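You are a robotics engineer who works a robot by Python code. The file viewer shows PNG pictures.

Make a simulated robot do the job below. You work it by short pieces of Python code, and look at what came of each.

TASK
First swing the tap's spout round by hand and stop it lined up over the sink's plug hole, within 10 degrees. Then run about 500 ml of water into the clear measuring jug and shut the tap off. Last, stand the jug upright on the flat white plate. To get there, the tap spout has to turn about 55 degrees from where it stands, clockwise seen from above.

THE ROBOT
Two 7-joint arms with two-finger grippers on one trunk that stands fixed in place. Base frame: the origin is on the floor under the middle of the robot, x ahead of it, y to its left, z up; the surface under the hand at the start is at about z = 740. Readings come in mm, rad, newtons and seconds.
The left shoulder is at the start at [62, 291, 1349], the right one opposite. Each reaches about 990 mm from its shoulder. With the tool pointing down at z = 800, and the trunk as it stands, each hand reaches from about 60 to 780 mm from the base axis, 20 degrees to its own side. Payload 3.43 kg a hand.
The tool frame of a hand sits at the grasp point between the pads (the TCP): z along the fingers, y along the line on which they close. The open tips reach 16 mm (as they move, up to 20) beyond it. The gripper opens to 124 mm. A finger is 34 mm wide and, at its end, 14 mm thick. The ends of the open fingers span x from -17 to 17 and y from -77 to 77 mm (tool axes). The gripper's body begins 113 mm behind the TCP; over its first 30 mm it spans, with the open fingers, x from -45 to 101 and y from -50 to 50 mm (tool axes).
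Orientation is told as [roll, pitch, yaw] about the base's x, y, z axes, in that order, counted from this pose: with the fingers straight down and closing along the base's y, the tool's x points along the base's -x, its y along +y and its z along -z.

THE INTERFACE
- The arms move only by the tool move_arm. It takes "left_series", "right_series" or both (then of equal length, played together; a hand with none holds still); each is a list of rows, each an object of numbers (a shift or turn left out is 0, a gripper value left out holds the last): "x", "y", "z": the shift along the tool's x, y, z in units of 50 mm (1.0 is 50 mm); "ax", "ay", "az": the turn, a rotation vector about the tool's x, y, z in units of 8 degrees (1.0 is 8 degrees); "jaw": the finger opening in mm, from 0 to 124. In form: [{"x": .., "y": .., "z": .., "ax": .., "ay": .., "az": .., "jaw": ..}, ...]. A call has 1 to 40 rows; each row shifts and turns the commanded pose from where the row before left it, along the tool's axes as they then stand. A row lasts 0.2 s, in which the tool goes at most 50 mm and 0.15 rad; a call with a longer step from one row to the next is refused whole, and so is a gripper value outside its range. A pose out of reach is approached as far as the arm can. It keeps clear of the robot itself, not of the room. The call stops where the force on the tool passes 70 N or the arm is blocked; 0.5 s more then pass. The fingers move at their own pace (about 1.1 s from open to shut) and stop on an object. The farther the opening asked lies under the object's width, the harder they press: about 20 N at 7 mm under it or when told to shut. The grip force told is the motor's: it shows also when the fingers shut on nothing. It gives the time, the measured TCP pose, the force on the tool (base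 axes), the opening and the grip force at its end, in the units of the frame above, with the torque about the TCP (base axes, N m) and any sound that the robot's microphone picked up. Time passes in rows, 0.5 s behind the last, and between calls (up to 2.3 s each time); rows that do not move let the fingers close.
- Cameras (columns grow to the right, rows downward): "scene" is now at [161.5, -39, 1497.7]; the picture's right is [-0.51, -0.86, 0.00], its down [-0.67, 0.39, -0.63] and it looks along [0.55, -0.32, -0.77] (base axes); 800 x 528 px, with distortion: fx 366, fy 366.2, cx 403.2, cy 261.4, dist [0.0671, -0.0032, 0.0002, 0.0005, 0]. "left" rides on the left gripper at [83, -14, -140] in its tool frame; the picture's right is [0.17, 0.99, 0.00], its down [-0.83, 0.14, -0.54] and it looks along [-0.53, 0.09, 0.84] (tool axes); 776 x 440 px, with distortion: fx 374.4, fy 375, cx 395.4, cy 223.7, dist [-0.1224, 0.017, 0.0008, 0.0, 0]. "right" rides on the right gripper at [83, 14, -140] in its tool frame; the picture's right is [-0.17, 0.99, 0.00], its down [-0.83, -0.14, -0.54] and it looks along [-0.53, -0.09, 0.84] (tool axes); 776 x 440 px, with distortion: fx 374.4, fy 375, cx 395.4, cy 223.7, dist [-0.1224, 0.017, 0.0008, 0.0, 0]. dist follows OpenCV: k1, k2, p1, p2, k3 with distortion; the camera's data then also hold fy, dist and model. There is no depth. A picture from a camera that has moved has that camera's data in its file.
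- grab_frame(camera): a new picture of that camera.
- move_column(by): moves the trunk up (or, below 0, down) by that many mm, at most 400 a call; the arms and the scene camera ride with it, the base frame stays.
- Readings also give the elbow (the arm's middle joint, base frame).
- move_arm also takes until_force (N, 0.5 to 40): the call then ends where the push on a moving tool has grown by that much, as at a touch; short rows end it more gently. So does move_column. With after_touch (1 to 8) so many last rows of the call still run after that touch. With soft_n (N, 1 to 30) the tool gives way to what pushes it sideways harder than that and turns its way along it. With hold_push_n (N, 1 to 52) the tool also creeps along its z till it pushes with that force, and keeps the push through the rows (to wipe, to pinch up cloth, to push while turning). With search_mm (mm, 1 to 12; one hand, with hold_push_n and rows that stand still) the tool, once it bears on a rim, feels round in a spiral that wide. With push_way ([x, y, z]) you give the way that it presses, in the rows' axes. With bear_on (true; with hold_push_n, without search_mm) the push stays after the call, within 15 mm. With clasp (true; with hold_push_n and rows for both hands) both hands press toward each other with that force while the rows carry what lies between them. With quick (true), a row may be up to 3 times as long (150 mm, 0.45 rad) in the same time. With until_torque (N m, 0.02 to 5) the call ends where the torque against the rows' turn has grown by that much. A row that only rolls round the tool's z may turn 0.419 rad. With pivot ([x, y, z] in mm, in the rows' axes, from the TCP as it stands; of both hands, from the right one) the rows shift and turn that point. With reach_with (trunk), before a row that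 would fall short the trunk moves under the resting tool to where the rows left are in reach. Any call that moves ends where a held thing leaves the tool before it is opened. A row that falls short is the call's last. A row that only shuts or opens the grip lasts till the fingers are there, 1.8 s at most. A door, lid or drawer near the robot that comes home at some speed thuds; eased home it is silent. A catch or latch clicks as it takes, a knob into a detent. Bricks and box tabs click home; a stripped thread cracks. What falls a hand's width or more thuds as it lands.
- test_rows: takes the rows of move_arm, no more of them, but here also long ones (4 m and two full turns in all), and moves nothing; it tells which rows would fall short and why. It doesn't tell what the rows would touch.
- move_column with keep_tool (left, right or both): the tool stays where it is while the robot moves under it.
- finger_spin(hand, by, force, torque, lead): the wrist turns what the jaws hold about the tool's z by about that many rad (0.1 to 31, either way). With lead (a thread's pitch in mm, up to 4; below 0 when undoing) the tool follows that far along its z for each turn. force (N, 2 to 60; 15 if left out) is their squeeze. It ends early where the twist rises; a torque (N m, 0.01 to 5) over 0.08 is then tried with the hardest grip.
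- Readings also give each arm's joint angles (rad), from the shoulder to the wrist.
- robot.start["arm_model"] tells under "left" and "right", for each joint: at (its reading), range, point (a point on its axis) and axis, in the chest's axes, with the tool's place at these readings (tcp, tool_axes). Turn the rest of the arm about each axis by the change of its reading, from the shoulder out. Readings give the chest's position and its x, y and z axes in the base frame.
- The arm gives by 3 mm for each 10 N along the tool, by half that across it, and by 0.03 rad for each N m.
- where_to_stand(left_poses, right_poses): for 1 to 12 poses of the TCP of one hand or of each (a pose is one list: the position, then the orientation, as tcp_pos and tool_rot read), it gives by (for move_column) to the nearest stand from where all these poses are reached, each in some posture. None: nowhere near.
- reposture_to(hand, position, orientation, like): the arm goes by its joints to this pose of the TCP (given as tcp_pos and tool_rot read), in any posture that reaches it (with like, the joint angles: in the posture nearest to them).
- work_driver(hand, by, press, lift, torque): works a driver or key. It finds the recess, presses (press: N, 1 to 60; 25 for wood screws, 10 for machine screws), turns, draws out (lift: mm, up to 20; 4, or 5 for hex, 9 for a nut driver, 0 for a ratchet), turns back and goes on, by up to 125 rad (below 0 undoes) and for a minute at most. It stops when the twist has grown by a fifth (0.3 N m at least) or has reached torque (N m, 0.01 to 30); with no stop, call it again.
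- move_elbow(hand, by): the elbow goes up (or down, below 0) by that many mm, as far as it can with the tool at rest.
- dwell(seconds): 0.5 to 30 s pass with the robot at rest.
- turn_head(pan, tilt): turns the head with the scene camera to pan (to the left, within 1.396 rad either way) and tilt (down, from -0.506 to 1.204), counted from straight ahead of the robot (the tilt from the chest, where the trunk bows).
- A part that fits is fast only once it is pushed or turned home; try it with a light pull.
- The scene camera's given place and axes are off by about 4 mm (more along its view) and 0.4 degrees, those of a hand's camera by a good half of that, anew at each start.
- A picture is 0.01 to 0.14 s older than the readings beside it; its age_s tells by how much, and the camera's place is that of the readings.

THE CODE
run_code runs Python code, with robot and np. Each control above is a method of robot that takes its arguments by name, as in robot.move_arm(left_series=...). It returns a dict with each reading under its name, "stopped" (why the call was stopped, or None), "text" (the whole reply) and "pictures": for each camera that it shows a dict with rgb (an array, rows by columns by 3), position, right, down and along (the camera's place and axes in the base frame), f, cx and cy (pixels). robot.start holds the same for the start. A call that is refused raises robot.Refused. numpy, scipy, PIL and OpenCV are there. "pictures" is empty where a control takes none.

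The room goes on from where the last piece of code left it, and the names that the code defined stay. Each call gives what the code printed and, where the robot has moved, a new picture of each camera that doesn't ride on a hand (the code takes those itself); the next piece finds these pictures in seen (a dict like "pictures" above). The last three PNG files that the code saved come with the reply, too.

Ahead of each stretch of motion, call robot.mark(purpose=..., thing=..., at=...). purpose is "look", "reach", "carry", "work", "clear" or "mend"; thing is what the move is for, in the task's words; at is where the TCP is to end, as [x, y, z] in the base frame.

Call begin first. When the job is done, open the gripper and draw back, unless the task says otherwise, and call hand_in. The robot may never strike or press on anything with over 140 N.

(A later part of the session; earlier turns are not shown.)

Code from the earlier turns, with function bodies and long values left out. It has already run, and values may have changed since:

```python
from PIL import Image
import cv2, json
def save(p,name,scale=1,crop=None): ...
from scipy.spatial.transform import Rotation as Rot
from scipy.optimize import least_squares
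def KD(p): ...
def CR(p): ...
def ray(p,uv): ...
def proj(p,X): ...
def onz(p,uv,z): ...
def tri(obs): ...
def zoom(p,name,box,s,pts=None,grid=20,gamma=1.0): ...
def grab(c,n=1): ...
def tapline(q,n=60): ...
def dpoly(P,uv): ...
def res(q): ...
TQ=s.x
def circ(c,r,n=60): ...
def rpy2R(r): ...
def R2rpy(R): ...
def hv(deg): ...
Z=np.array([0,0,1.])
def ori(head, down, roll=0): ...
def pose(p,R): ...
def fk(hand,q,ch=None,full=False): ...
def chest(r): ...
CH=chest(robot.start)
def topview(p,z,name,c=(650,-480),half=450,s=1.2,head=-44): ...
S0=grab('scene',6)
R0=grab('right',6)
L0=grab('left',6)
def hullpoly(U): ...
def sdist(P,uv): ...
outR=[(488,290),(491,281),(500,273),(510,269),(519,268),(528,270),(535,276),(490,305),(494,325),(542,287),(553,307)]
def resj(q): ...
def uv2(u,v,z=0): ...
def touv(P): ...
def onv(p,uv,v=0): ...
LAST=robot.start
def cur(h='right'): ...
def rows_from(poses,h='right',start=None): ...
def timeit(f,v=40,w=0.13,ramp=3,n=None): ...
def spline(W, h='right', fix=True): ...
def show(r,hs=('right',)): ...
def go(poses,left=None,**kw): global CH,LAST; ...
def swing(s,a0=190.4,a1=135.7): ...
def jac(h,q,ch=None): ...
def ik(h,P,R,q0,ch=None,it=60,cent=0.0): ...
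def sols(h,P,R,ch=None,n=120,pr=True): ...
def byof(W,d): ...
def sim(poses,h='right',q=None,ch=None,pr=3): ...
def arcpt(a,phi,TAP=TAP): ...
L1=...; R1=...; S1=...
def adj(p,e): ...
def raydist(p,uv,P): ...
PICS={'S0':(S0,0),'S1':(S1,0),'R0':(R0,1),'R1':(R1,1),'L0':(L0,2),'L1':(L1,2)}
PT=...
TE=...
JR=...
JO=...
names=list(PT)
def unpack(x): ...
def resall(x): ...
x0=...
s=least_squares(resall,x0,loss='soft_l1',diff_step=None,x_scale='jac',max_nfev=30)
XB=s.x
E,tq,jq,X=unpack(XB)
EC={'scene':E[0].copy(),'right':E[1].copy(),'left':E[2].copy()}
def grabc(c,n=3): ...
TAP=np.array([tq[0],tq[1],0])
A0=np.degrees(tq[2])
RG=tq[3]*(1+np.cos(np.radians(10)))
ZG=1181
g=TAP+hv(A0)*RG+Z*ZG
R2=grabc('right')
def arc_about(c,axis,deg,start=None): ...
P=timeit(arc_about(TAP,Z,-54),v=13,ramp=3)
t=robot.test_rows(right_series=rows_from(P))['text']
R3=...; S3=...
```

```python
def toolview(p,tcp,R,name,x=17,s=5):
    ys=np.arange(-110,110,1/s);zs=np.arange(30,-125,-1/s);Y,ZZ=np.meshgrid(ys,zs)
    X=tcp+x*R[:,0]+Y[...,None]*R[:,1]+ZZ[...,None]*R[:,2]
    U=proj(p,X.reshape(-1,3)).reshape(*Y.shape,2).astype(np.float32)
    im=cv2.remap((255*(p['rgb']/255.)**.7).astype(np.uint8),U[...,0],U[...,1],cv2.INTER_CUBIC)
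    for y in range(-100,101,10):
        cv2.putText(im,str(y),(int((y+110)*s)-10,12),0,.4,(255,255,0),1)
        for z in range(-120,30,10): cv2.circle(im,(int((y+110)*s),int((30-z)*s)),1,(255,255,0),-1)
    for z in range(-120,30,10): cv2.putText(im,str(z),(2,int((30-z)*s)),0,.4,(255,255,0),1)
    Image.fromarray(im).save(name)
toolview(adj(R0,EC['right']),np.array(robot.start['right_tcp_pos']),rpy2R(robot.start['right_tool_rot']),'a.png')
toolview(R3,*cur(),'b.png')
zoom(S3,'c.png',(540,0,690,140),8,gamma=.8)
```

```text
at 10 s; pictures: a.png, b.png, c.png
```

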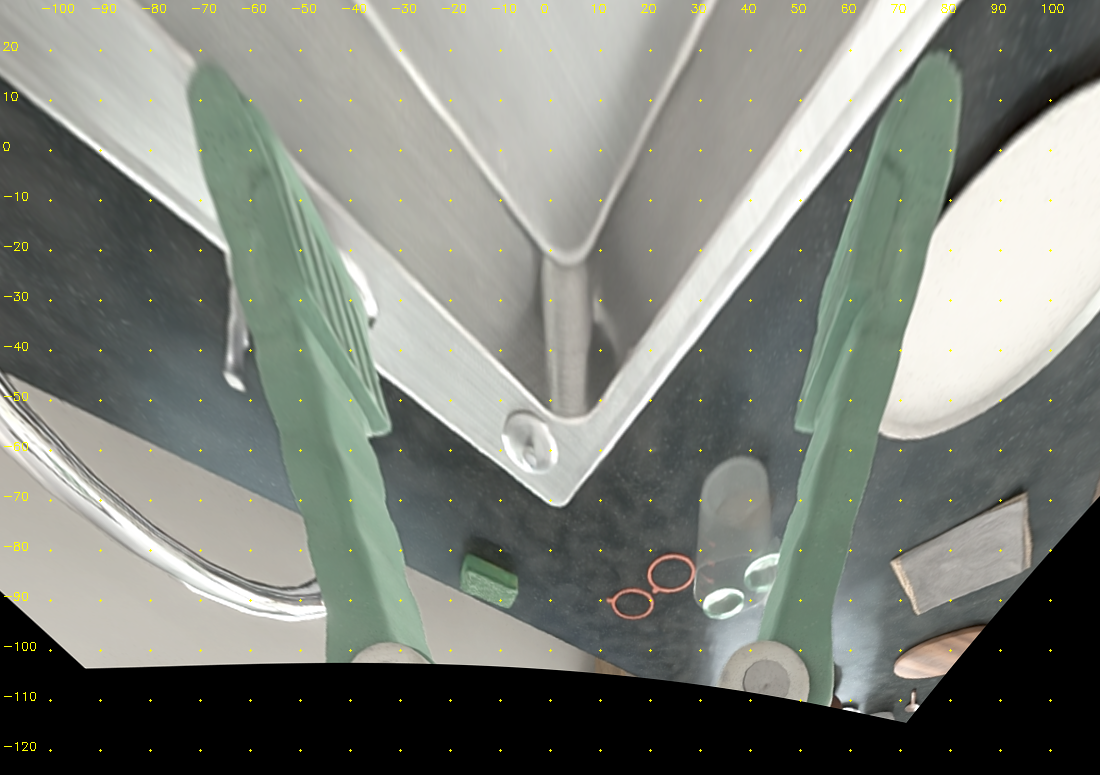

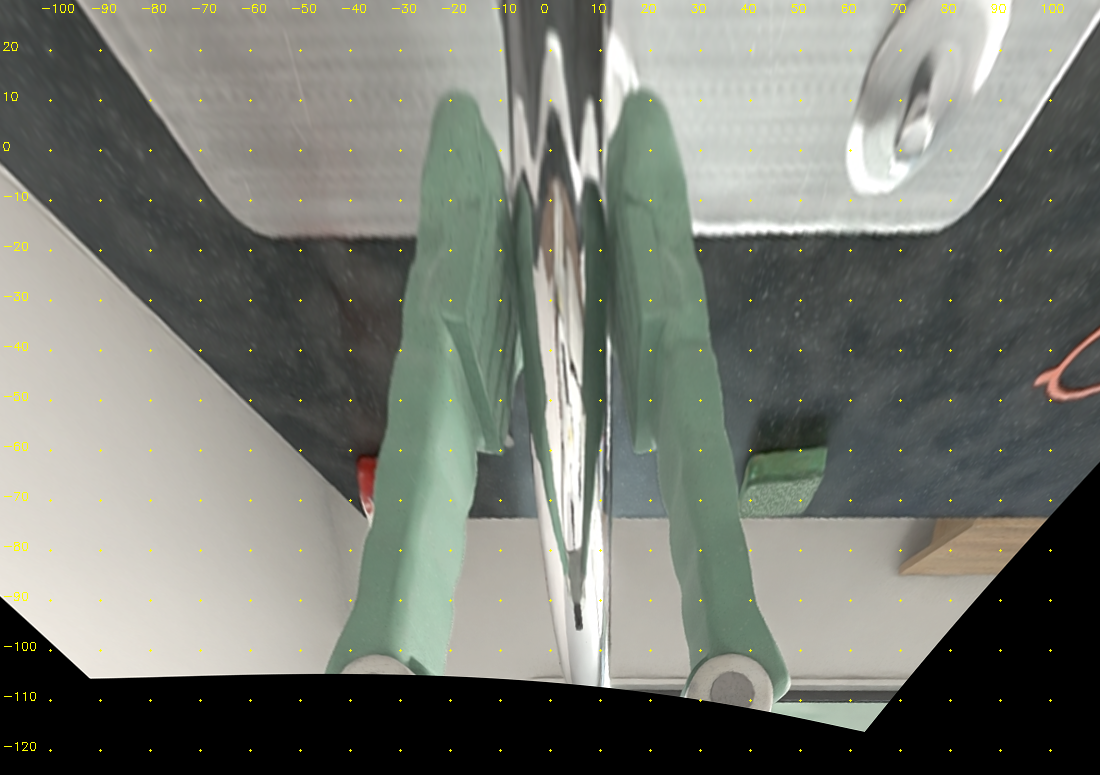

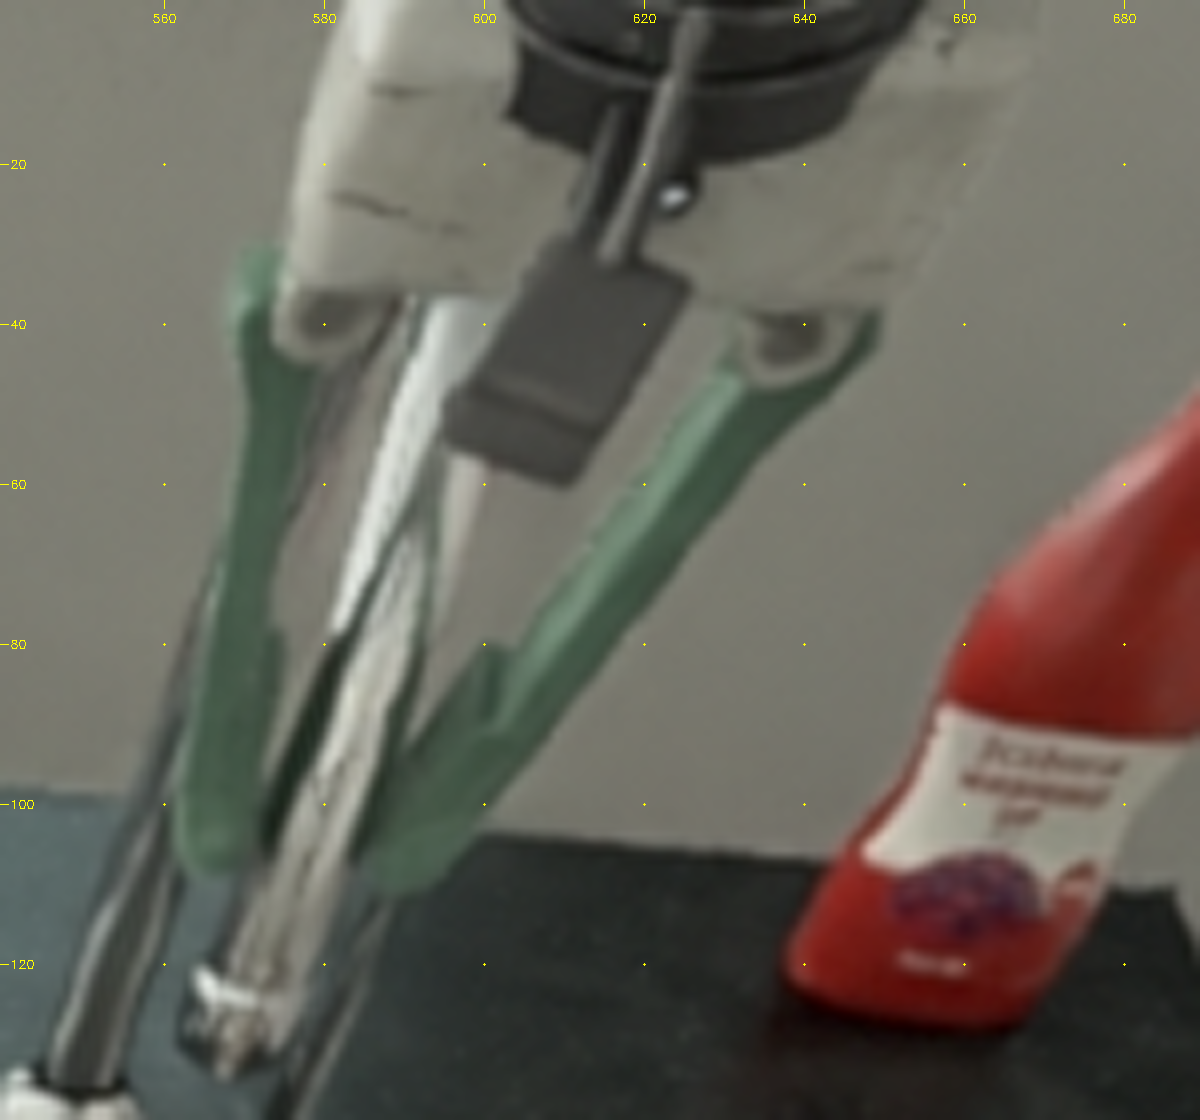

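```python
C={k:adj(p,E[i]) for k,(p,i) in PICS.items()}
JC=jq[:3].copy()
for nm,o in (('root',[('S1',(327,126)),('L0',(232,345)),('R0',(570,352))]),('spout',[('S1',(384.5,125)),('L0',(172,317)),('R0',(497.5,340))])):
    X,e=tri([(C[k],uv) for k,uv in o]);d=X-JC;print(nm,X,np.degrees(np.arctan2(d[1],d[0])),np.hypot(*d[:2]),e)
for z in (930,945,960,975):
    d=onz(C['S1'],(320.5,167.5),z)-JC;d2=onz(C['L0'],(263,313.5),z)-JC;print(z,np.degrees(np.arctan2(d[1],d[0])),np.hypot(*d[:2]),d-d2)
def chest_at(sh,pitch):
    R=Rot.from_euler('y',pitch,degrees=True).as_matrix();return np.array([sh[0],0,sh[1]])-R@[20,0,0],R
def path(W,**k): return timeit(spline(W,fix=False),**k)
GJ=JC-hv(10)*10+Z*95;preJ=GJ-ori(10,35)[:,2]*110
p0=cur()[0]
for dz,ch in ((0,CH),(180,chest_at((99,1169),28))):
    print('=====',dz)
    P=timeit(spline([list(p0)+[-45.2,75,180],list(p0+hv(135)*65+Z*15)+[-42,72,175],[620,-420,1150+dz*.45,-5,52,70],list(preJ+Z*dz)+[10,35,0]]),w=.14)
    print(len(P),robot.test_rows(right_series=rows_from(P))['text'])
    q=sim(P,pr=6)
    SK=np.array([548,-619,737])-hv(10)*10+Z*95
    print('jug');q=sim(path([list(preJ+Z*dz)+[10,35,0],list(preJ)+[10,35,0],list(GJ)+[10,35,0]]),q=q,ch=ch,pr=50)
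    print('sink');q=sim(path([list(GJ)+[10,35,0],list(GJ+[-30,-20,45])+[10,35,0],[650,-510,1040,10,35,0],[570,-590,900,10,35,0],list(SK)+[10,35,0]]),q=q,ch=ch,pr=4)
    print('lever');q=sim(path([list(SK)+[10,35,0],list(SK+[-70,-15,70])+[10,35,0],[520,-760,1020,5,40,0],[590,-803,1080,5,42,0],[639,-801,1050,5,42,0]]),q=q,ch=ch,pr=4)
```

```text
root [ 893.342 -270.268 1060.968] 78.73888622371092 58.099481727367746 [array([ 0.3, -0.7]), array([0.6, 0.5]), array([-0.3, -1.2])]
spout [ 849.164 -388.662 1051.374] -118.12957114800562 69.63814034733606 [array([-0.2, -0.9]), array([0.2, 0.2]), array([-0.4, -1.3])]
930 54.81636361126728 98.16141336527679 [2.189 1.965 0.   ]
945 67.10875859963683 93.06384530322948 [-1.304  2.53   0.   ]
960 80.15123394002592 92.60568717475371 [-4.797  3.094  0.   ]
975 92.67501493532203 96.85280097820345 [-8.289  3.658  0.   ]
===== 0
33 every row is in reach
   0 [-0.11  2.24  0.33  1.67 -1.15  0.29  2.86] [ 210. -586. 1550.] 0.0
   6 [ 0.01  2.24  0.37  2.06 -1.11  0.09  2.56] [ 184. -586. 1567.] 0.0
   12 [-0.08  2.27  0.42  2.12 -0.98 -0.06  1.85] [ 207. -578. 1564.] 0.0
   18 [-0.22  2.27  0.49  2.1  -0.83 -0.22  1.04] [ 235. -577. 1544.] 0.0
   24 [-0.44  2.3   0.55  2.   -0.57 -0.38  0.13] [ 280. -568. 1509.] 0.0
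   30 [-0.74  2.42  0.58  1.71 -0.15 -0.41 -0.8 ] [ 348. -532. 1451.] 0.0
   32 [-0.8   2.44  0.6   1.65 -0.1  -0.41 -0.92] [ 357. -526. 1437.] 0.0
jug
Traceback (most recent call last):
  File "code19", line 19, in <module>
    print('jug');q=sim(path([list(preJ+Z*dz)+[10,35,0],list(preJ)+[10,35,0],list(GJ)+[10,35,0]]),q=q,ch=ch,pr=50)
                       ~~~~^^^^^^^^^^^^^^^^^^^^^^^^^^^^^^^^^^^^^^^^^^^^^^^^^^^^^^^^^^^^^^^^^^^^^
  File "code19", line 10, in path
    def path(W,**k): return timeit(spline(W,fix=False),**k)
                                   ~~~~~~^^^^^^^^^^^^^
  File "code9", line 30, in spline
    I=PchipInterpolator(t,W)
ValueError: `x` must be strictly increasing sequence.
at 10 s; pictures: scene
```

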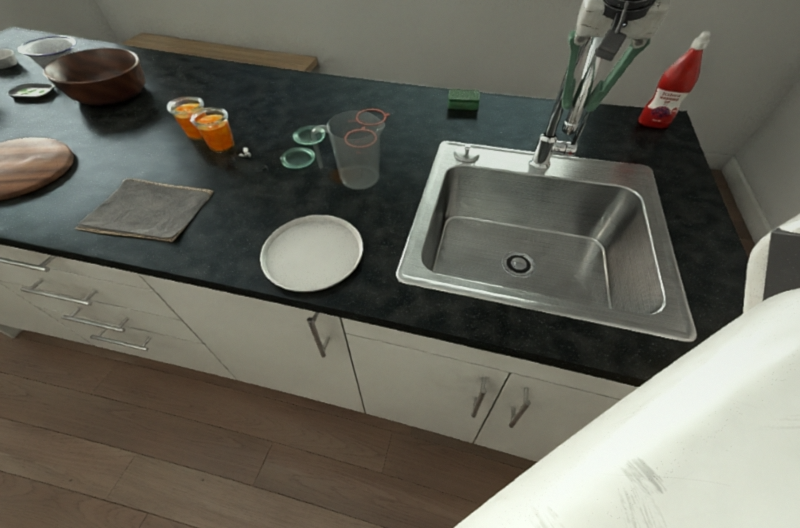

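```python
for dz,ch in ((1,CH),(180,chest_at((99,1169),28))):
    print('=====',dz)
    P=timeit(spline([list(p0)+[-45.2,75,180],list(p0+hv(135)*60+Z*15)+[-42,75,175],[630,-430,1150+dz*.45,0,60,70],list(preJ+Z*dz)+[10,35,0]]),w=.14)
    print(len(P),robot.test_rows(right_series=rows_from(P))['text'])
    q=sim(P,pr=6)
    SK=np.array([548,-619,737])-hv(10)*10+Z*95
    print('jug');q=sim(path([list(preJ+Z*dz)+[10,35,0],list(preJ)+[10,35,0],list(GJ)+[10,35,0]]),q=q,ch=ch,pr=50)
    print('sink');q=sim(path([list(GJ)+[10,35,0],list(GJ+[-30,-20,45])+[10,35,0],[650,-510,1040,10,35,0],[570,-590,900,10,35,0],list(SK)+[10,35,0]]),q=q,ch=ch,pr=3)
    print('lever');q=sim(path([list(SK)+[10,35,0],list(SK+[-70,-15,70])+[10,35,0],[520,-760,1020,5,40,0],[590,-803,1080,5,42,0],[639,-801,1050,5,42,0]]),q=q,ch=ch,pr=3)
```

```text
===== 1
34 every row is in reach
   0 [-0.12  2.24  0.33  1.66 -1.15  0.29  2.86] [ 211. -586. 1550.] 0.0
   6 [-0.02  2.26  0.36  1.94 -1.11  0.24  2.46] [ 193. -582. 1568.] 0.0
   12 [-0.09  2.29  0.4   1.97 -0.98  0.15  1.76] [ 213. -573. 1567.] 0.0
   18 [-0.2   2.3   0.46  1.95 -0.83  0.05  0.99] [ 237. -570. 1553.] 0.0
   24 [-0.39  2.33  0.53  1.9  -0.63 -0.12  0.2 ] [ 278. -559. 1526.] 0.0
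   30 [-0.69  2.4   0.58  1.73 -0.23 -0.35 -0.69] [ 338. -537. 1464.] 0.0
   33 [-0.8   2.44  0.61  1.65 -0.1  -0.41 -0.92] [ 356. -527. 1436.] 0.0
jug
   0 [-0.83  2.44  0.62  1.63 -0.1  -0.41 -0.94] [ 360. -526. 1428.] 0.0
   5 [-1.15  2.57  0.91  1.19 -0.14 -0.25 -1.07] [ 400. -480. 1338.] 0.0
sink
   0 [-1.12  2.55  0.9   1.22 -0.14 -0.25 -1.05] [ 398. -484. 1347.] 0.0
   3 [-0.97  2.38  0.81  1.49 -0.14 -0.32 -1.07] [ 355. -541. 1388.] 0.0
   6 [-0.82  2.11  0.64  1.74 -0.04 -0.34 -1.22] [ 274. -611. 1399.] 0.0
   9 [-0.63  1.81  0.45  1.87 -0.02 -0.25 -1.45] [ 168. -662. 1379.] 0.0
   12 [-0.83  1.81  0.31  1.74  0.32 -0.16 -1.53] [ 168. -663. 1354.] 0.0
   15 [-1.15  2.07  0.05  1.48  0.85 -0.2  -1.3 ] [ 275. -613. 1322.] 0.018
   16 [-1.15  2.07  0.05  1.44  0.87 -0.16 -1.28] [ 320. -579. 1325.] 0.155
   17 [-1.15  2.06  0.05  1.42  0.88 -0.15 -1.28] [ 318. -581. 1325.] 0.194
lever
   0 [-1.15  2.04  0.05  1.44  0.88 -0.15 -1.3 ] [ 313. -585. 1325.] 0.167
   1 [-1.15  1.99  0.06  1.49  0.87 -0.14 -1.37] [ 283. -608. 1323.] 0.082
   3 [-0.84  1.84 -0.2   1.66  0.83 -0.08 -1.52] [ 166. -664. 1352.] 0.0
   6 [-0.36  1.97 -0.64  1.62  0.77  0.01 -1.28] [ 173. -653. 1428.] 0.0
   9 [-0.27  2.05 -0.64  1.4   0.64  0.22 -1.04] [ 183. -641. 1460.] 0.0
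   12 [-0.5   2.06 -0.29  1.11  0.5   0.4  -0.93] [ 218. -635. 1433.] 0.0
   14 [-0.66  2.06 -0.13  1.02  0.48  0.41 -0.92] [ 233. -633. 1409.] 0.0
===== 180
34 every row is in reach
   0 [-0.12  2.24  0.33  1.66 -1.15  0.29  2.86] [ 211. -586. 1550.] 0.0
   6 [ 0.01  2.27  0.37  1.92 -1.13  0.27  2.45] [ 188. -578. 1576.] 0.0
   12 [-0.02  2.32  0.41  1.94 -1.02  0.24  1.74] [ 200. -565. 1585.] 0.0
   18 [-0.08  2.33  0.47  1.91 -0.9   0.19  0.98] [ 216. -560. 1581.] 0.0
   24 [-0.2   2.36  0.56  1.86 -0.76  0.08  0.22] [ 245. -550. 1571.] 0.0
   30 [-0.38  2.39  0.65  1.75 -0.51 -0.13 -0.59] [ 289. -539. 1541.] 0.0
   33 [-0.46  2.4   0.7   1.71 -0.44 -0.2  -0.81] [ 304. -536. 1525.] 0.0
jug
   0 [-0.09  2.41  0.8   1.66 -0.71  0.06 -0.76] [ 282. -531. 1410.] 0.0
   10 [-0.64  2.46  0.86  1.5  -0.4  -0.23 -0.92] [ 391. -516. 1285.] 0.0
sink
   0 [-0.62  2.44  0.87  1.52 -0.43 -0.22 -0.92] [ 386. -520. 1288.] 0.0
   3 [-0.49  2.27  0.87  1.71 -0.51 -0.23 -0.96] [ 330. -571. 1300.] 0.0
   6 [-0.31  1.95  0.79  1.94 -0.59 -0.24 -1.1 ] [ 232. -640. 1266.] 0.0
   9 [-0.09  1.56  0.78  2.05 -0.83 -0.19 -1.33] [ 128. -676. 1171.] 0.0
   12 [-0.13  1.25  0.77  2.03 -0.82 -0.18 -1.66] [  61. -664. 1075.] 0.0
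   15 [-0.21  1.07  0.72  1.93 -0.71 -0.11 -1.94] [  11. -639. 1026.] 0.0
   17 [-0.22  1.04  0.69  1.89 -0.68 -0.08 -2.01] [   2. -633. 1018.] 0.0
lever
   0 [-0.25  1.02  0.74  1.91 -0.69 -0.08 -2.01] [  -6. -631. 1019.] 0.0
   3 [-0.42  0.92  1.08  2.03 -0.88  0.   -1.95] [ -57. -615. 1028.] 0.0
   6 [-0.46  1.11  1.31  1.84 -1.06  0.08 -1.86] [ -13. -649. 1078.] 0.0
   9 [-0.47  1.38  1.44  1.46 -1.22  0.15 -1.92] [  68. -675. 1143.] 0.0
   12 [-0.49  1.66  1.34  1.09 -1.16  0.25 -1.98] [ 158. -671. 1201.] 0.0
   14 [-0.5   1.7   1.25  1.08 -1.06  0.29 -1.94] [ 170. -669. 1203.] 0.0
at 10 s; pictures: scene
```

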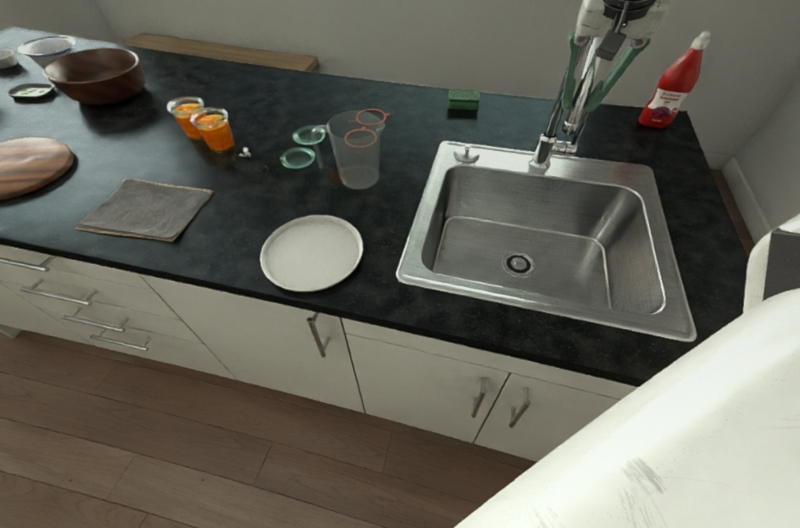

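```python
def seq(d,hj,hs,dz=0):
    GJ=JC-hv(hj)*10+Z*95;preJ=GJ-ori(hj,d)[:,2]*110;SK=np.array([548,-619,737])-hv(hs)*10+Z*95
    A=timeit(spline([list(p0)+[-45.2,75,180],list(p0+hv(135)*60+Z*15)+[-42,75,175],[630,-430,1150+dz*.45,0,60,70],list(preJ+Z*dz)+[hj,d,0]]),w=.14)
    B=path([list(preJ+Z*(dz+1))+[hj,d,0],list(preJ)+[hj,d,0],list(GJ)+[hj,d,0]])
    Cc=path([list(GJ)+[hj,d,0],list(GJ+[-30,-20,45])+[hj,d,0],[650,-510,1040,(hj+hs)/2,d,0],[570,-590,900,hs,d,0],list(SK)+[hs,d,0]])
    D=path([list(SK)+[hs,d,0],list(SK-hv(hs)*70+Z*70)+[hs,d,0],[520,-760,1020,5,40,0],[590,-803,1080,0,40,0],[639,-801,1050,0,40,0]])
    return A,B,Cc,D
for d,hj,hs in ((35,10,10),(35,10,25),(35,10,40),(38,5,20)):
    A,B,Cc,D=seq(d,hj,hs)
    parts=[A[::-4][::-1],B[-1:],Cc[::-2][::-1],D[::-2][::-1]]
    print(d,hj,hs,np.cumsum([len(p) for p in parts]),robot.test_rows(right_series=rows_from(sum(parts,[])))['text'])
    for dz,ch in ((0,CH),(60,chest_at((77,1288),24.5)),(100,chest_at((86,1246),26))):
        A,B,Cc,D=seq(d,hj,hs,dz);print(' dz',dz)
        q=sim(A,pr=0)
        for Pp in (B,Cc,D):
            q=sim(Pp,q=q,ch=ch,pr=0);print('    ',np.round(q,2),np.round(fk('right',q,ch,True)[2][3]),np.round(np.linalg.norm(fk('right',q,ch)[0]-Pp[-1][0])))
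```

```text
35 10 10 [ 9 10 19 27] right hand would fall short: row 19, 20 (row 19: joint 1 at its end (1 is at the shoulder); short by 30.0 mm and 0.0 rad; another posture of the arm reaches the last pose; with reach_with the robot looks for a place from which the rows are in reach)
 dz 0
     [-1.15  2.57  0.91  1.19 -0.14 -0.25 -1.07] [ 400. -480. 1338.] 0.0
     [-1.15  2.06  0.05  1.42  0.88 -0.15 -1.28] [ 247. -630. 1321.] 48.0
     [-0.59  2.06 -0.17  1.12  0.44  0.28 -0.91] [ 228. -634. 1420.] 0.0
 dz 60
     [-0.92  2.54  0.78  1.34 -0.18 -0.26 -0.95] [ 405. -489. 1339.] 0.0
     [-0.93  1.81  0.15  1.62  0.61 -0.06 -1.52] [ 178. -664. 1277.] 0.0
     [-0.29  2.11 -0.4   1.22  0.44  0.31 -0.89] [ 223. -627. 1409.] 0.0
 dz 100
     [-0.81  2.5   0.81  1.42 -0.26 -0.26 -0.94] [ 401. -501. 1322.] 0.0
     [-0.29  1.21  0.31  1.75 -0.24 -0.   -1.99] [  24. -655. 1133.] 0.0
     [-0.55  1.64  0.99  1.23 -0.71  0.24 -1.73] [ 139. -673. 1259.] 0.0
35 10 25 [ 9 10 19 26] right hand would fall short: row 18, 19, 20, 21 (row 18: joint 1 at its end (1 is at the shoulder); short by 24.0 mm and 0.0 rad; another posture of the arm reaches the last pose; with reach_with the robot looks for a place from which the rows are in reach)
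 dz 0
     [-1.15  2.57  0.91  1.19 -0.14 -0.25 -1.07] [ 400. -480. 1338.] 0.0
     [-1.15  1.97  0.17  1.29  0.85  0.3  -1.37] [ 218. -644. 1321.] 73.0
     [-0.58  2.03 -0.11  1.13  0.37  0.3  -0.97] [ 218. -639. 1416.] 0.0
 dz 60
     [-0.92  2.54  0.78  1.34 -0.18 -0.26 -0.95] [ 405. -489. 1339.] 0.0
     [-1.05  1.83  0.24  1.42  0.65  0.28 -1.56] [ 186. -661. 1267.] 0.0
     [-0.29  2.1  -0.39  1.23  0.42  0.31 -0.9 ] [ 221. -628. 1409.] 0.0
 dz 100
     [-0.81  2.5   0.81  1.42 -0.26 -0.26 -0.94] [ 401. -501. 1322.] 0.0
     [-0.22  1.35  0.17  1.57 -0.24  0.35 -2.07] [  61. -668. 1165.] 0.0
     [-0.55  1.64  0.99  1.23 -0.71  0.24 -1.73] [ 139. -673. 1259.] 0.0
35 10 40 [ 9 10 19 27] right hand would fall short: row 18, 19, 20, 21, 22 (row 18: joint 1 at its end (1 is at the shoulder); short by 60.0 mm and 0.0 rad; another posture of the arm reaches the last pose; with reach_with the robot looks for a place from which the rows are in reach)
 dz 0
     [-1.15  2.57  0.91  1.19 -0.14 -0.25 -1.07] [ 400. -480. 1338.] 0.0
     [-1.15  1.85  0.4   1.27  0.62  0.75 -1.65] [ 183. -658. 1322.] 104.0
     [-0.56  1.97 -0.01  1.14  0.26  0.32 -1.07] [ 205. -646. 1409.] 0.0
 dz 60
     [-0.92  2.54  0.78  1.34 -0.18 -0.26 -0.95] [ 405. -489. 1339.] 0.0
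     [-1.15  1.9   0.3   1.2   0.75  0.6  -1.53] [ 209. -652. 1256.] 14.0
     [-0.29  2.11 -0.39  1.22  0.43  0.31 -0.89] [ 222. -628. 1409.] 0.0
 dz 100
     [-0.81  2.5   0.81  1.42 -0.26 -0.26 -0.94] [ 401. -501. 1322.] 0.0
     [-0.88  1.75  0.3   1.34  0.43  0.66 -1.75] [ 170. -668. 1235.] 0.0
     [-0.04  2.08 -0.41  1.29  0.25  0.37 -1.  ] [ 196. -633. 1387.] 0.0
38 5 20 [ 9 10 19 26] right hand would fall short: row 10, 19, 20 (row 10: joint 1, 2 at its end (1 is at the shoulder); short by 7.0 mm and 0.0 rad; another posture of the arm reaches the last pose; with reach_with the robot looks for a place from which the rows are in reach)
 dz 0
     [-1.15  2.57  1.    1.21 -0.29 -0.31 -1.02] [ 401. -478. 1340.] 6.0
     [-1.15  2.03  0.1   1.33  0.82  0.11 -1.32] [ 236. -635. 1321.] 44.0
     [-0.58  2.03 -0.11  1.13  0.38  0.29 -0.97] [ 219. -638. 1416.] 0.0
 dz 60
     [-0.94  2.57  0.87  1.33 -0.34 -0.3  -0.88] [ 410. -480. 1337.] 0.0
     [-0.91  1.79  0.2   1.53  0.49  0.18 -1.59] [ 172. -665. 1278.] 0.0
     [-0.26  2.08 -0.35  1.23  0.36  0.32 -0.95] [ 213. -633. 1406.] 0.0
 dz 100
     [-0.82  2.54  0.87  1.4  -0.41 -0.29 -0.85] [ 408. -489. 1324.] 0.0
     [-0.31  1.36  0.27  1.65 -0.25  0.21 -1.99] [  58. -669. 1172.] 0.0
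     [-0.54  1.64  0.98  1.23 -0.71  0.24 -1.73] [ 139. -673. 1259.] 0.0
at 10 s; pictures: scene
```

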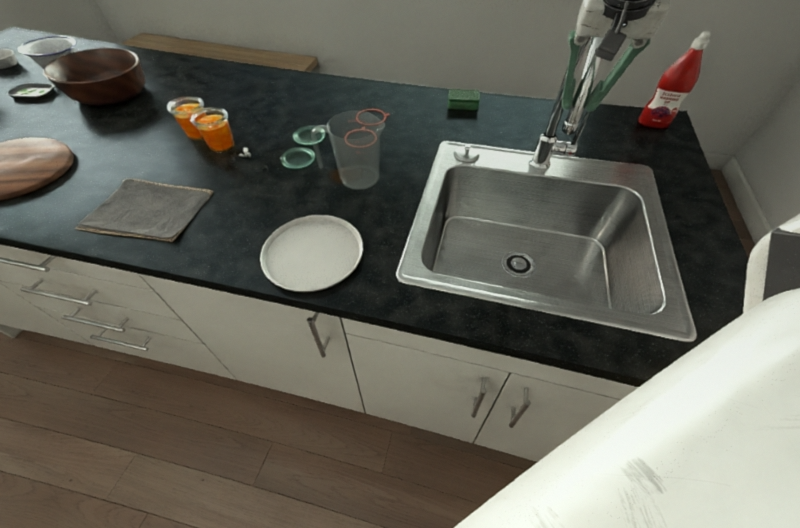

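```python
def handpts(jaw):
    P=[]
    for sg in(-1,1):
        for s in np.linspace(0,1,9):
            z=18-128*s; yi=jaw/2*(1-s)+26*s
            for x in(-17,0,17):
                for y in(yi,yi+15+8*s): P.append((x,sg*y,z))
    for z in(-113,-143,-175):
        for x in(-45,-10,25):
            for y in(-50,-25,0,25,50): P.append((x,y,z))
        for x in(60,101):
            for y in(-10,14,38): P.append((x,y,z))
    for z in(-200,-245,-290):
        for a in np.linspace(0,6.28,9): P.append((55*np.cos(a),55*np.sin(a),z))
    return np.array(P,float)
TQ2=tq.copy();TQ2[2]=np.radians(135);TL=tapline(TQ2)
def clear_tap(poses):
    out=[]
    for e in poses:
        H=e[0]+handpts(e[2] if len(e)>2 else 110)@e[1].T
        out.append(np.linalg.norm(H[:,None]-TL[None],axis=2).min()-12)
    return np.round(out)
DZ=90;hj=10;dj=35
GJ=JC-hv(hj)*10+Z*95;preJ=GJ-ori(hj,dj)[:,2]*115
A=timeit(spline([list(p0)+[-45.2,75,180],list(p0+hv(135)*55+Z*12)+[-43,74,172],[630,-430,1190,0,60,70],list(preJ+Z*DZ)+[hj,dj,0]]),w=.145,ramp=2)
A=[(p0,cur()[1],55)]+[(p,R,float(np.interp(i,[0,5,20],[58,62,124]))) for i,(p,R) in enumerate(A)]
print(len(A),clear_tap(A),robot.test_rows(right_series=rows_from(A))['text'])
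```

```text
32 [ 15.  15.  21.  27.  26.  21.  24.  31.  37.  39.  47.  59.  75.  92. 110. 104. 100. 101.  99.  99. 105. 116. 132. 151. 172. 184. 192. 194. 195.
 196. 199. 201.] every row is in reach
at 10 s; pictures: scene
```

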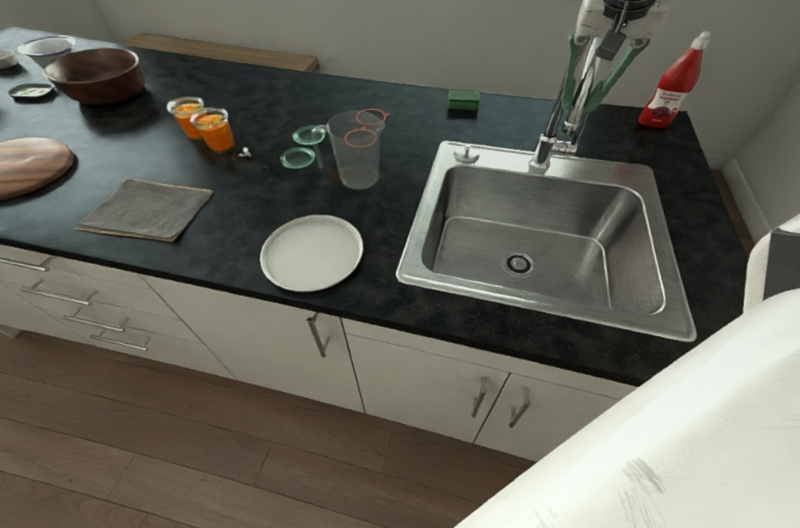

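```python
A=timeit(spline([list(p0)+[-45.2,75,180],list(p0+hv(135)*68+Z*14)+[-43,74,172],[628,-425,1190,0,60,70],list(preJ+Z*DZ)+[hj,dj,0]]),w=.145,ramp=2)
A=[(p,R,float(np.interp(i,[0,5,20],[58,62,124]))) for i,(p,R) in enumerate(A)]
t=robot.test_rows(right_series=rows_from(A))['text'];print(len(A),clear_tap(A),t)
if t=='every row is in reach':
    robot.mark(purpose='clear',thing="tap's spout",at=[float(v) for v in p0])
    go([(*cur(),55)])
    robot.mark(purpose='reach',thing="clear measuring jug",at=[float(v) for v in GJ])
    r=go(A)
    R4=grab('right',3);S4=grab('scene',3);LA4=LAST
    if r['stopped'] is None:
        LAST=robot.move_column(by=-DZ);CH=chest(LAST);show(LAST,('right','left'));print(CH)
    R5=grab('right',4);S5=grab('scene',4);LA5=LAST
    save(R4,'a.png',1.5);save(R5,'r.png',2);save(S5,'s.png',2)
```

```text
32 [ 15.  19.  39.  39.  35.  35.  38.  45.  48.  51.  59.  72.  87. 104. 115. 109. 106. 107. 104. 104. 111. 123. 139. 157. 176. 187. 195. 196. 196.
 197. 199. 201.] every row is in reach
t 11.7 stopped None
right [550.7, -621.7, 1181.8] [-0.008, -0.261, -0.789] F [-0.1, -0.1, 1.3] T [0.01, 0.02, 0.04] w 55.1 0.0 q [-0.14, 2.262, 0.321, 1.618, -1.126, 0.314, 2.847] elbow [215.2, -580.1, 1551.3]
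left_mean force [-0.01, 0.01, 0.11]
right_mean force [-0.2, 0.1, -0.93]
right joints allow a turn about the tool's z of [0.175, -5.934]
t 18.7 stopped None
right [780.8, -345.8, 1161.6] [-0.006, 0.964, -2.971] F [0.0, -0.8, -0.6] T [-0.02, -0.04, -0.02] w 123.9 0.1 q [-0.616, 2.386, 0.667, 1.719, -0.293, -0.323, -0.874] elbow [326.0, -542.5, 1483.1]
right joints allow a turn about the tool's z of [4.189, -2.269]
t 20.4 stopped None
right [779.9, -346.2, 1071.9] [-0.01, 0.965, -2.976] F [-0.2, 0.2, 0.9] T [0.01, -0.01, 0.0] w 123.9 0.1 q [-0.36, 2.436, 0.485, 1.81, -0.204, -0.344, -0.789] elbow [338.8, -530.5, 1421.1]
left [429.8, 230.0, 1160.2] [-0.002, 0.003, 0.349] F [-0.2, -0.3, -1.2] T [0.0, -0.02, 0.02] w 123.8 0.0 q [2.854, 0.653, -1.744, 2.189, -1.463, 0.656, -2.843] elbow [324.8, 498.2, 1471.8]
(array([  66.8,   -0.1, 1263.4]), array([[ 0.864, -0.   ,  0.504],
       [ 0.   ,  1.   ,  0.   ],
       [-0.504, -0.   ,  0.864]]))
at 20 s; pictures: scene, a.png, r.png, s.png
```

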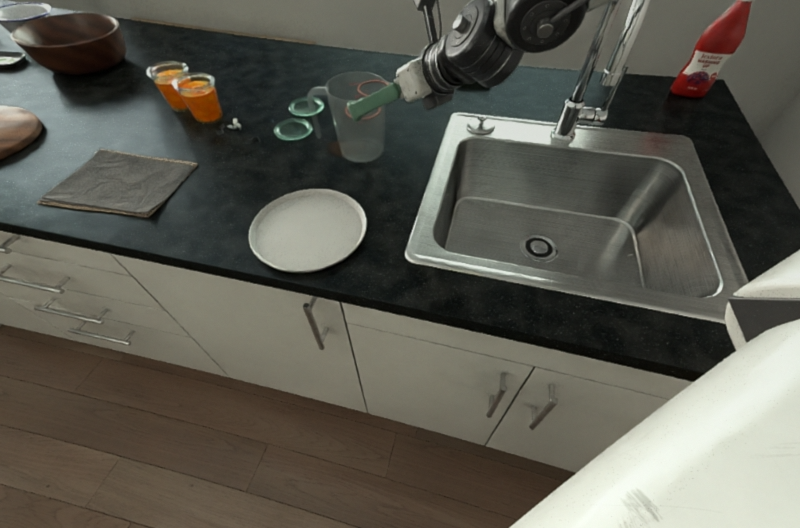

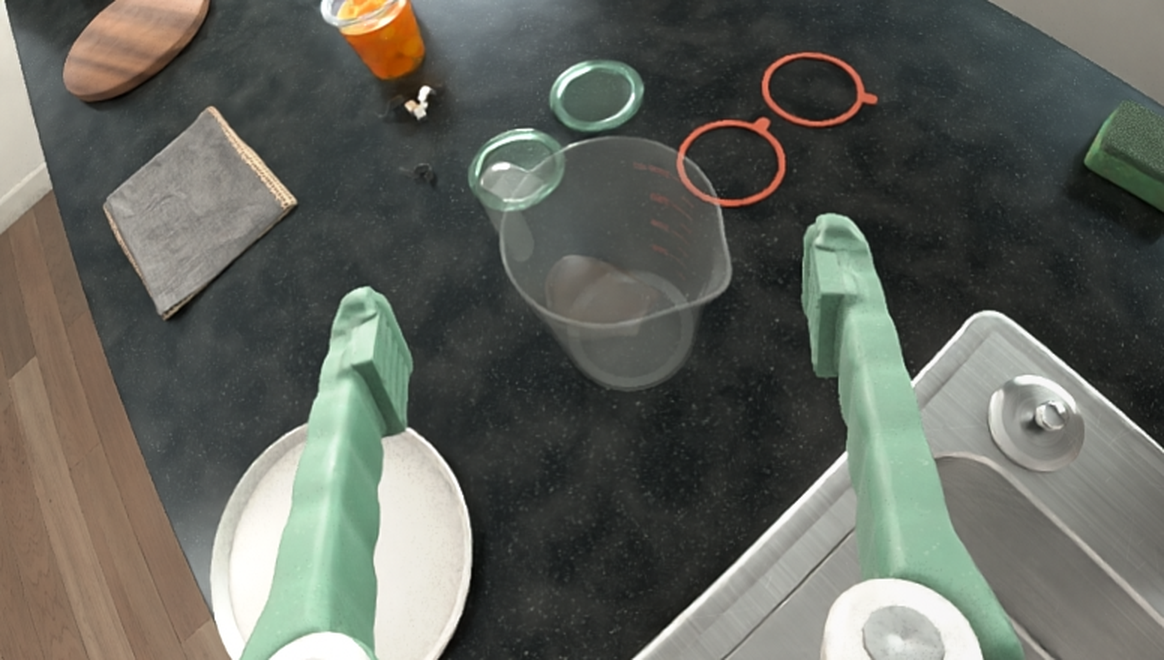

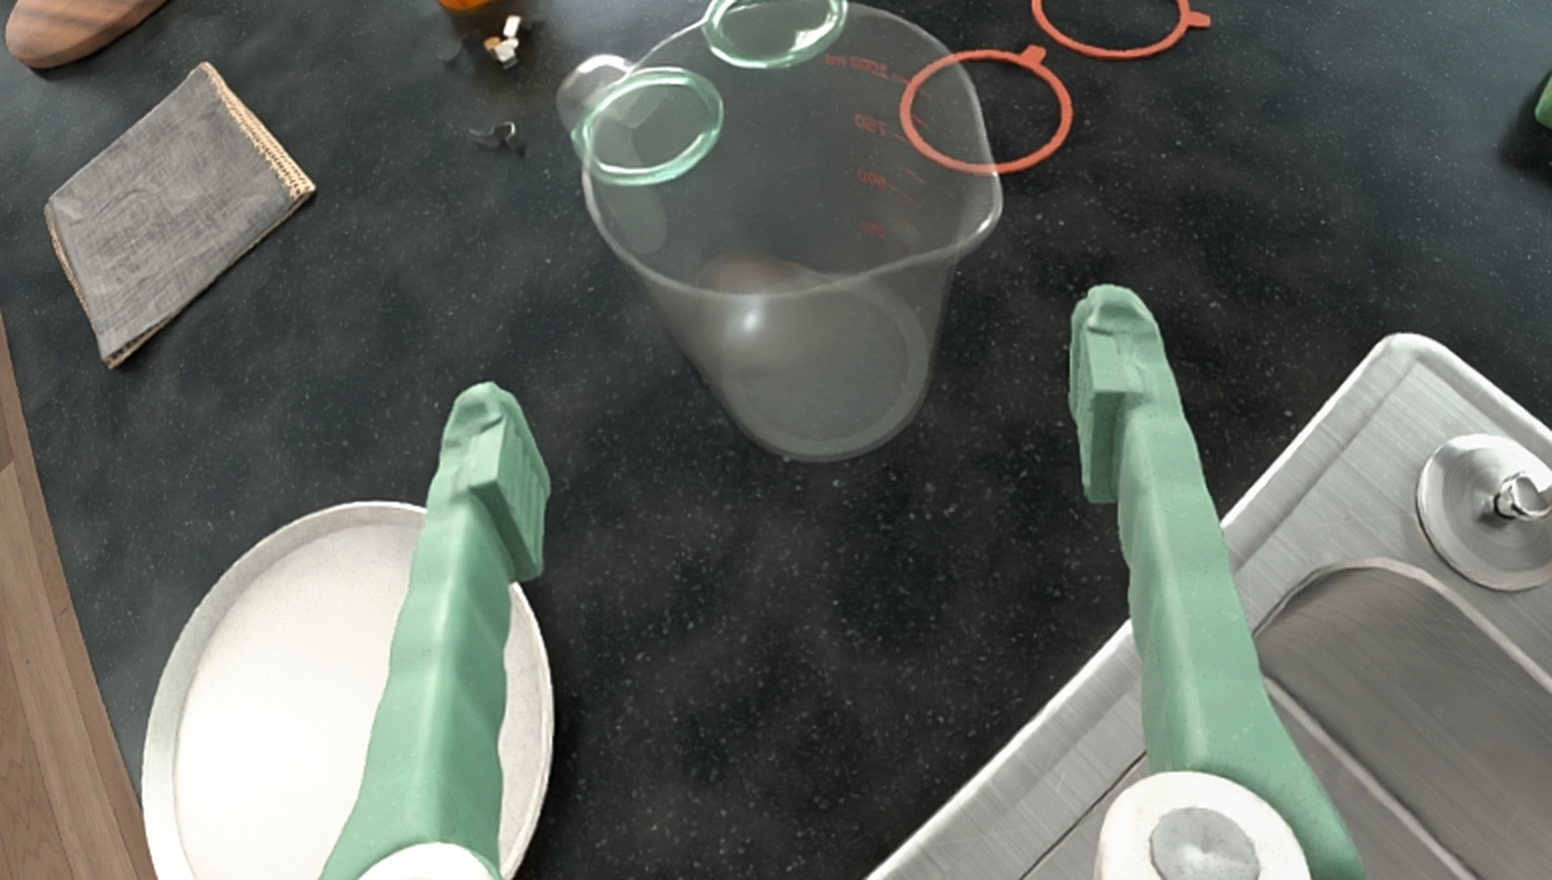

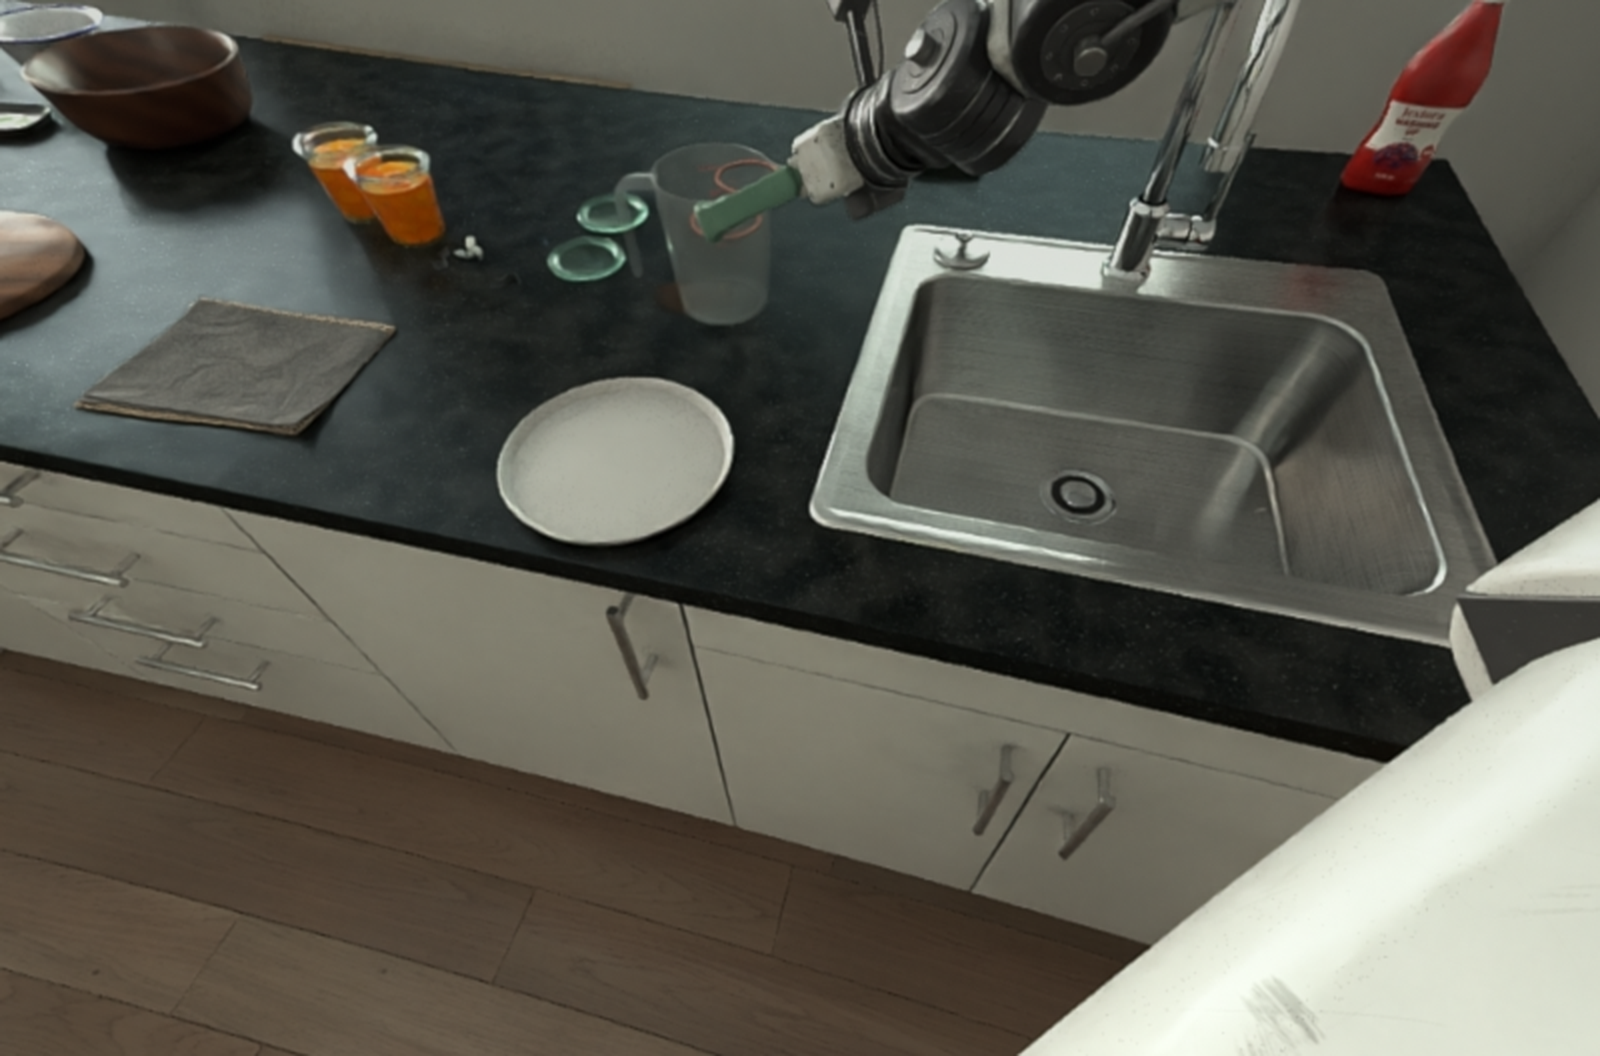

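```python
R4c=adj(R4,EC['right']);R5c=adj(R5,EC['right']);S5c=adj(S5,EC['scene'])
def jugpts(j): return np.r_[circ(j[:3],j[3]),circ(j[:3]+Z*j[5],j[4])]
zoom(R5c,'a.png',(265,0,525,240),5,proj(R5c,jugpts(jq)),gamma=.7)
zoom(R4c,'b.png',(300,75,510,275),6,proj(R4c,jugpts(jq)),gamma=.7)
zoom(R5c,'c.png',(400,15,500,140),10,gamma=.7,grid=10)
```

```text
at 20 s; pictures: a.png, b.png, c.png
```

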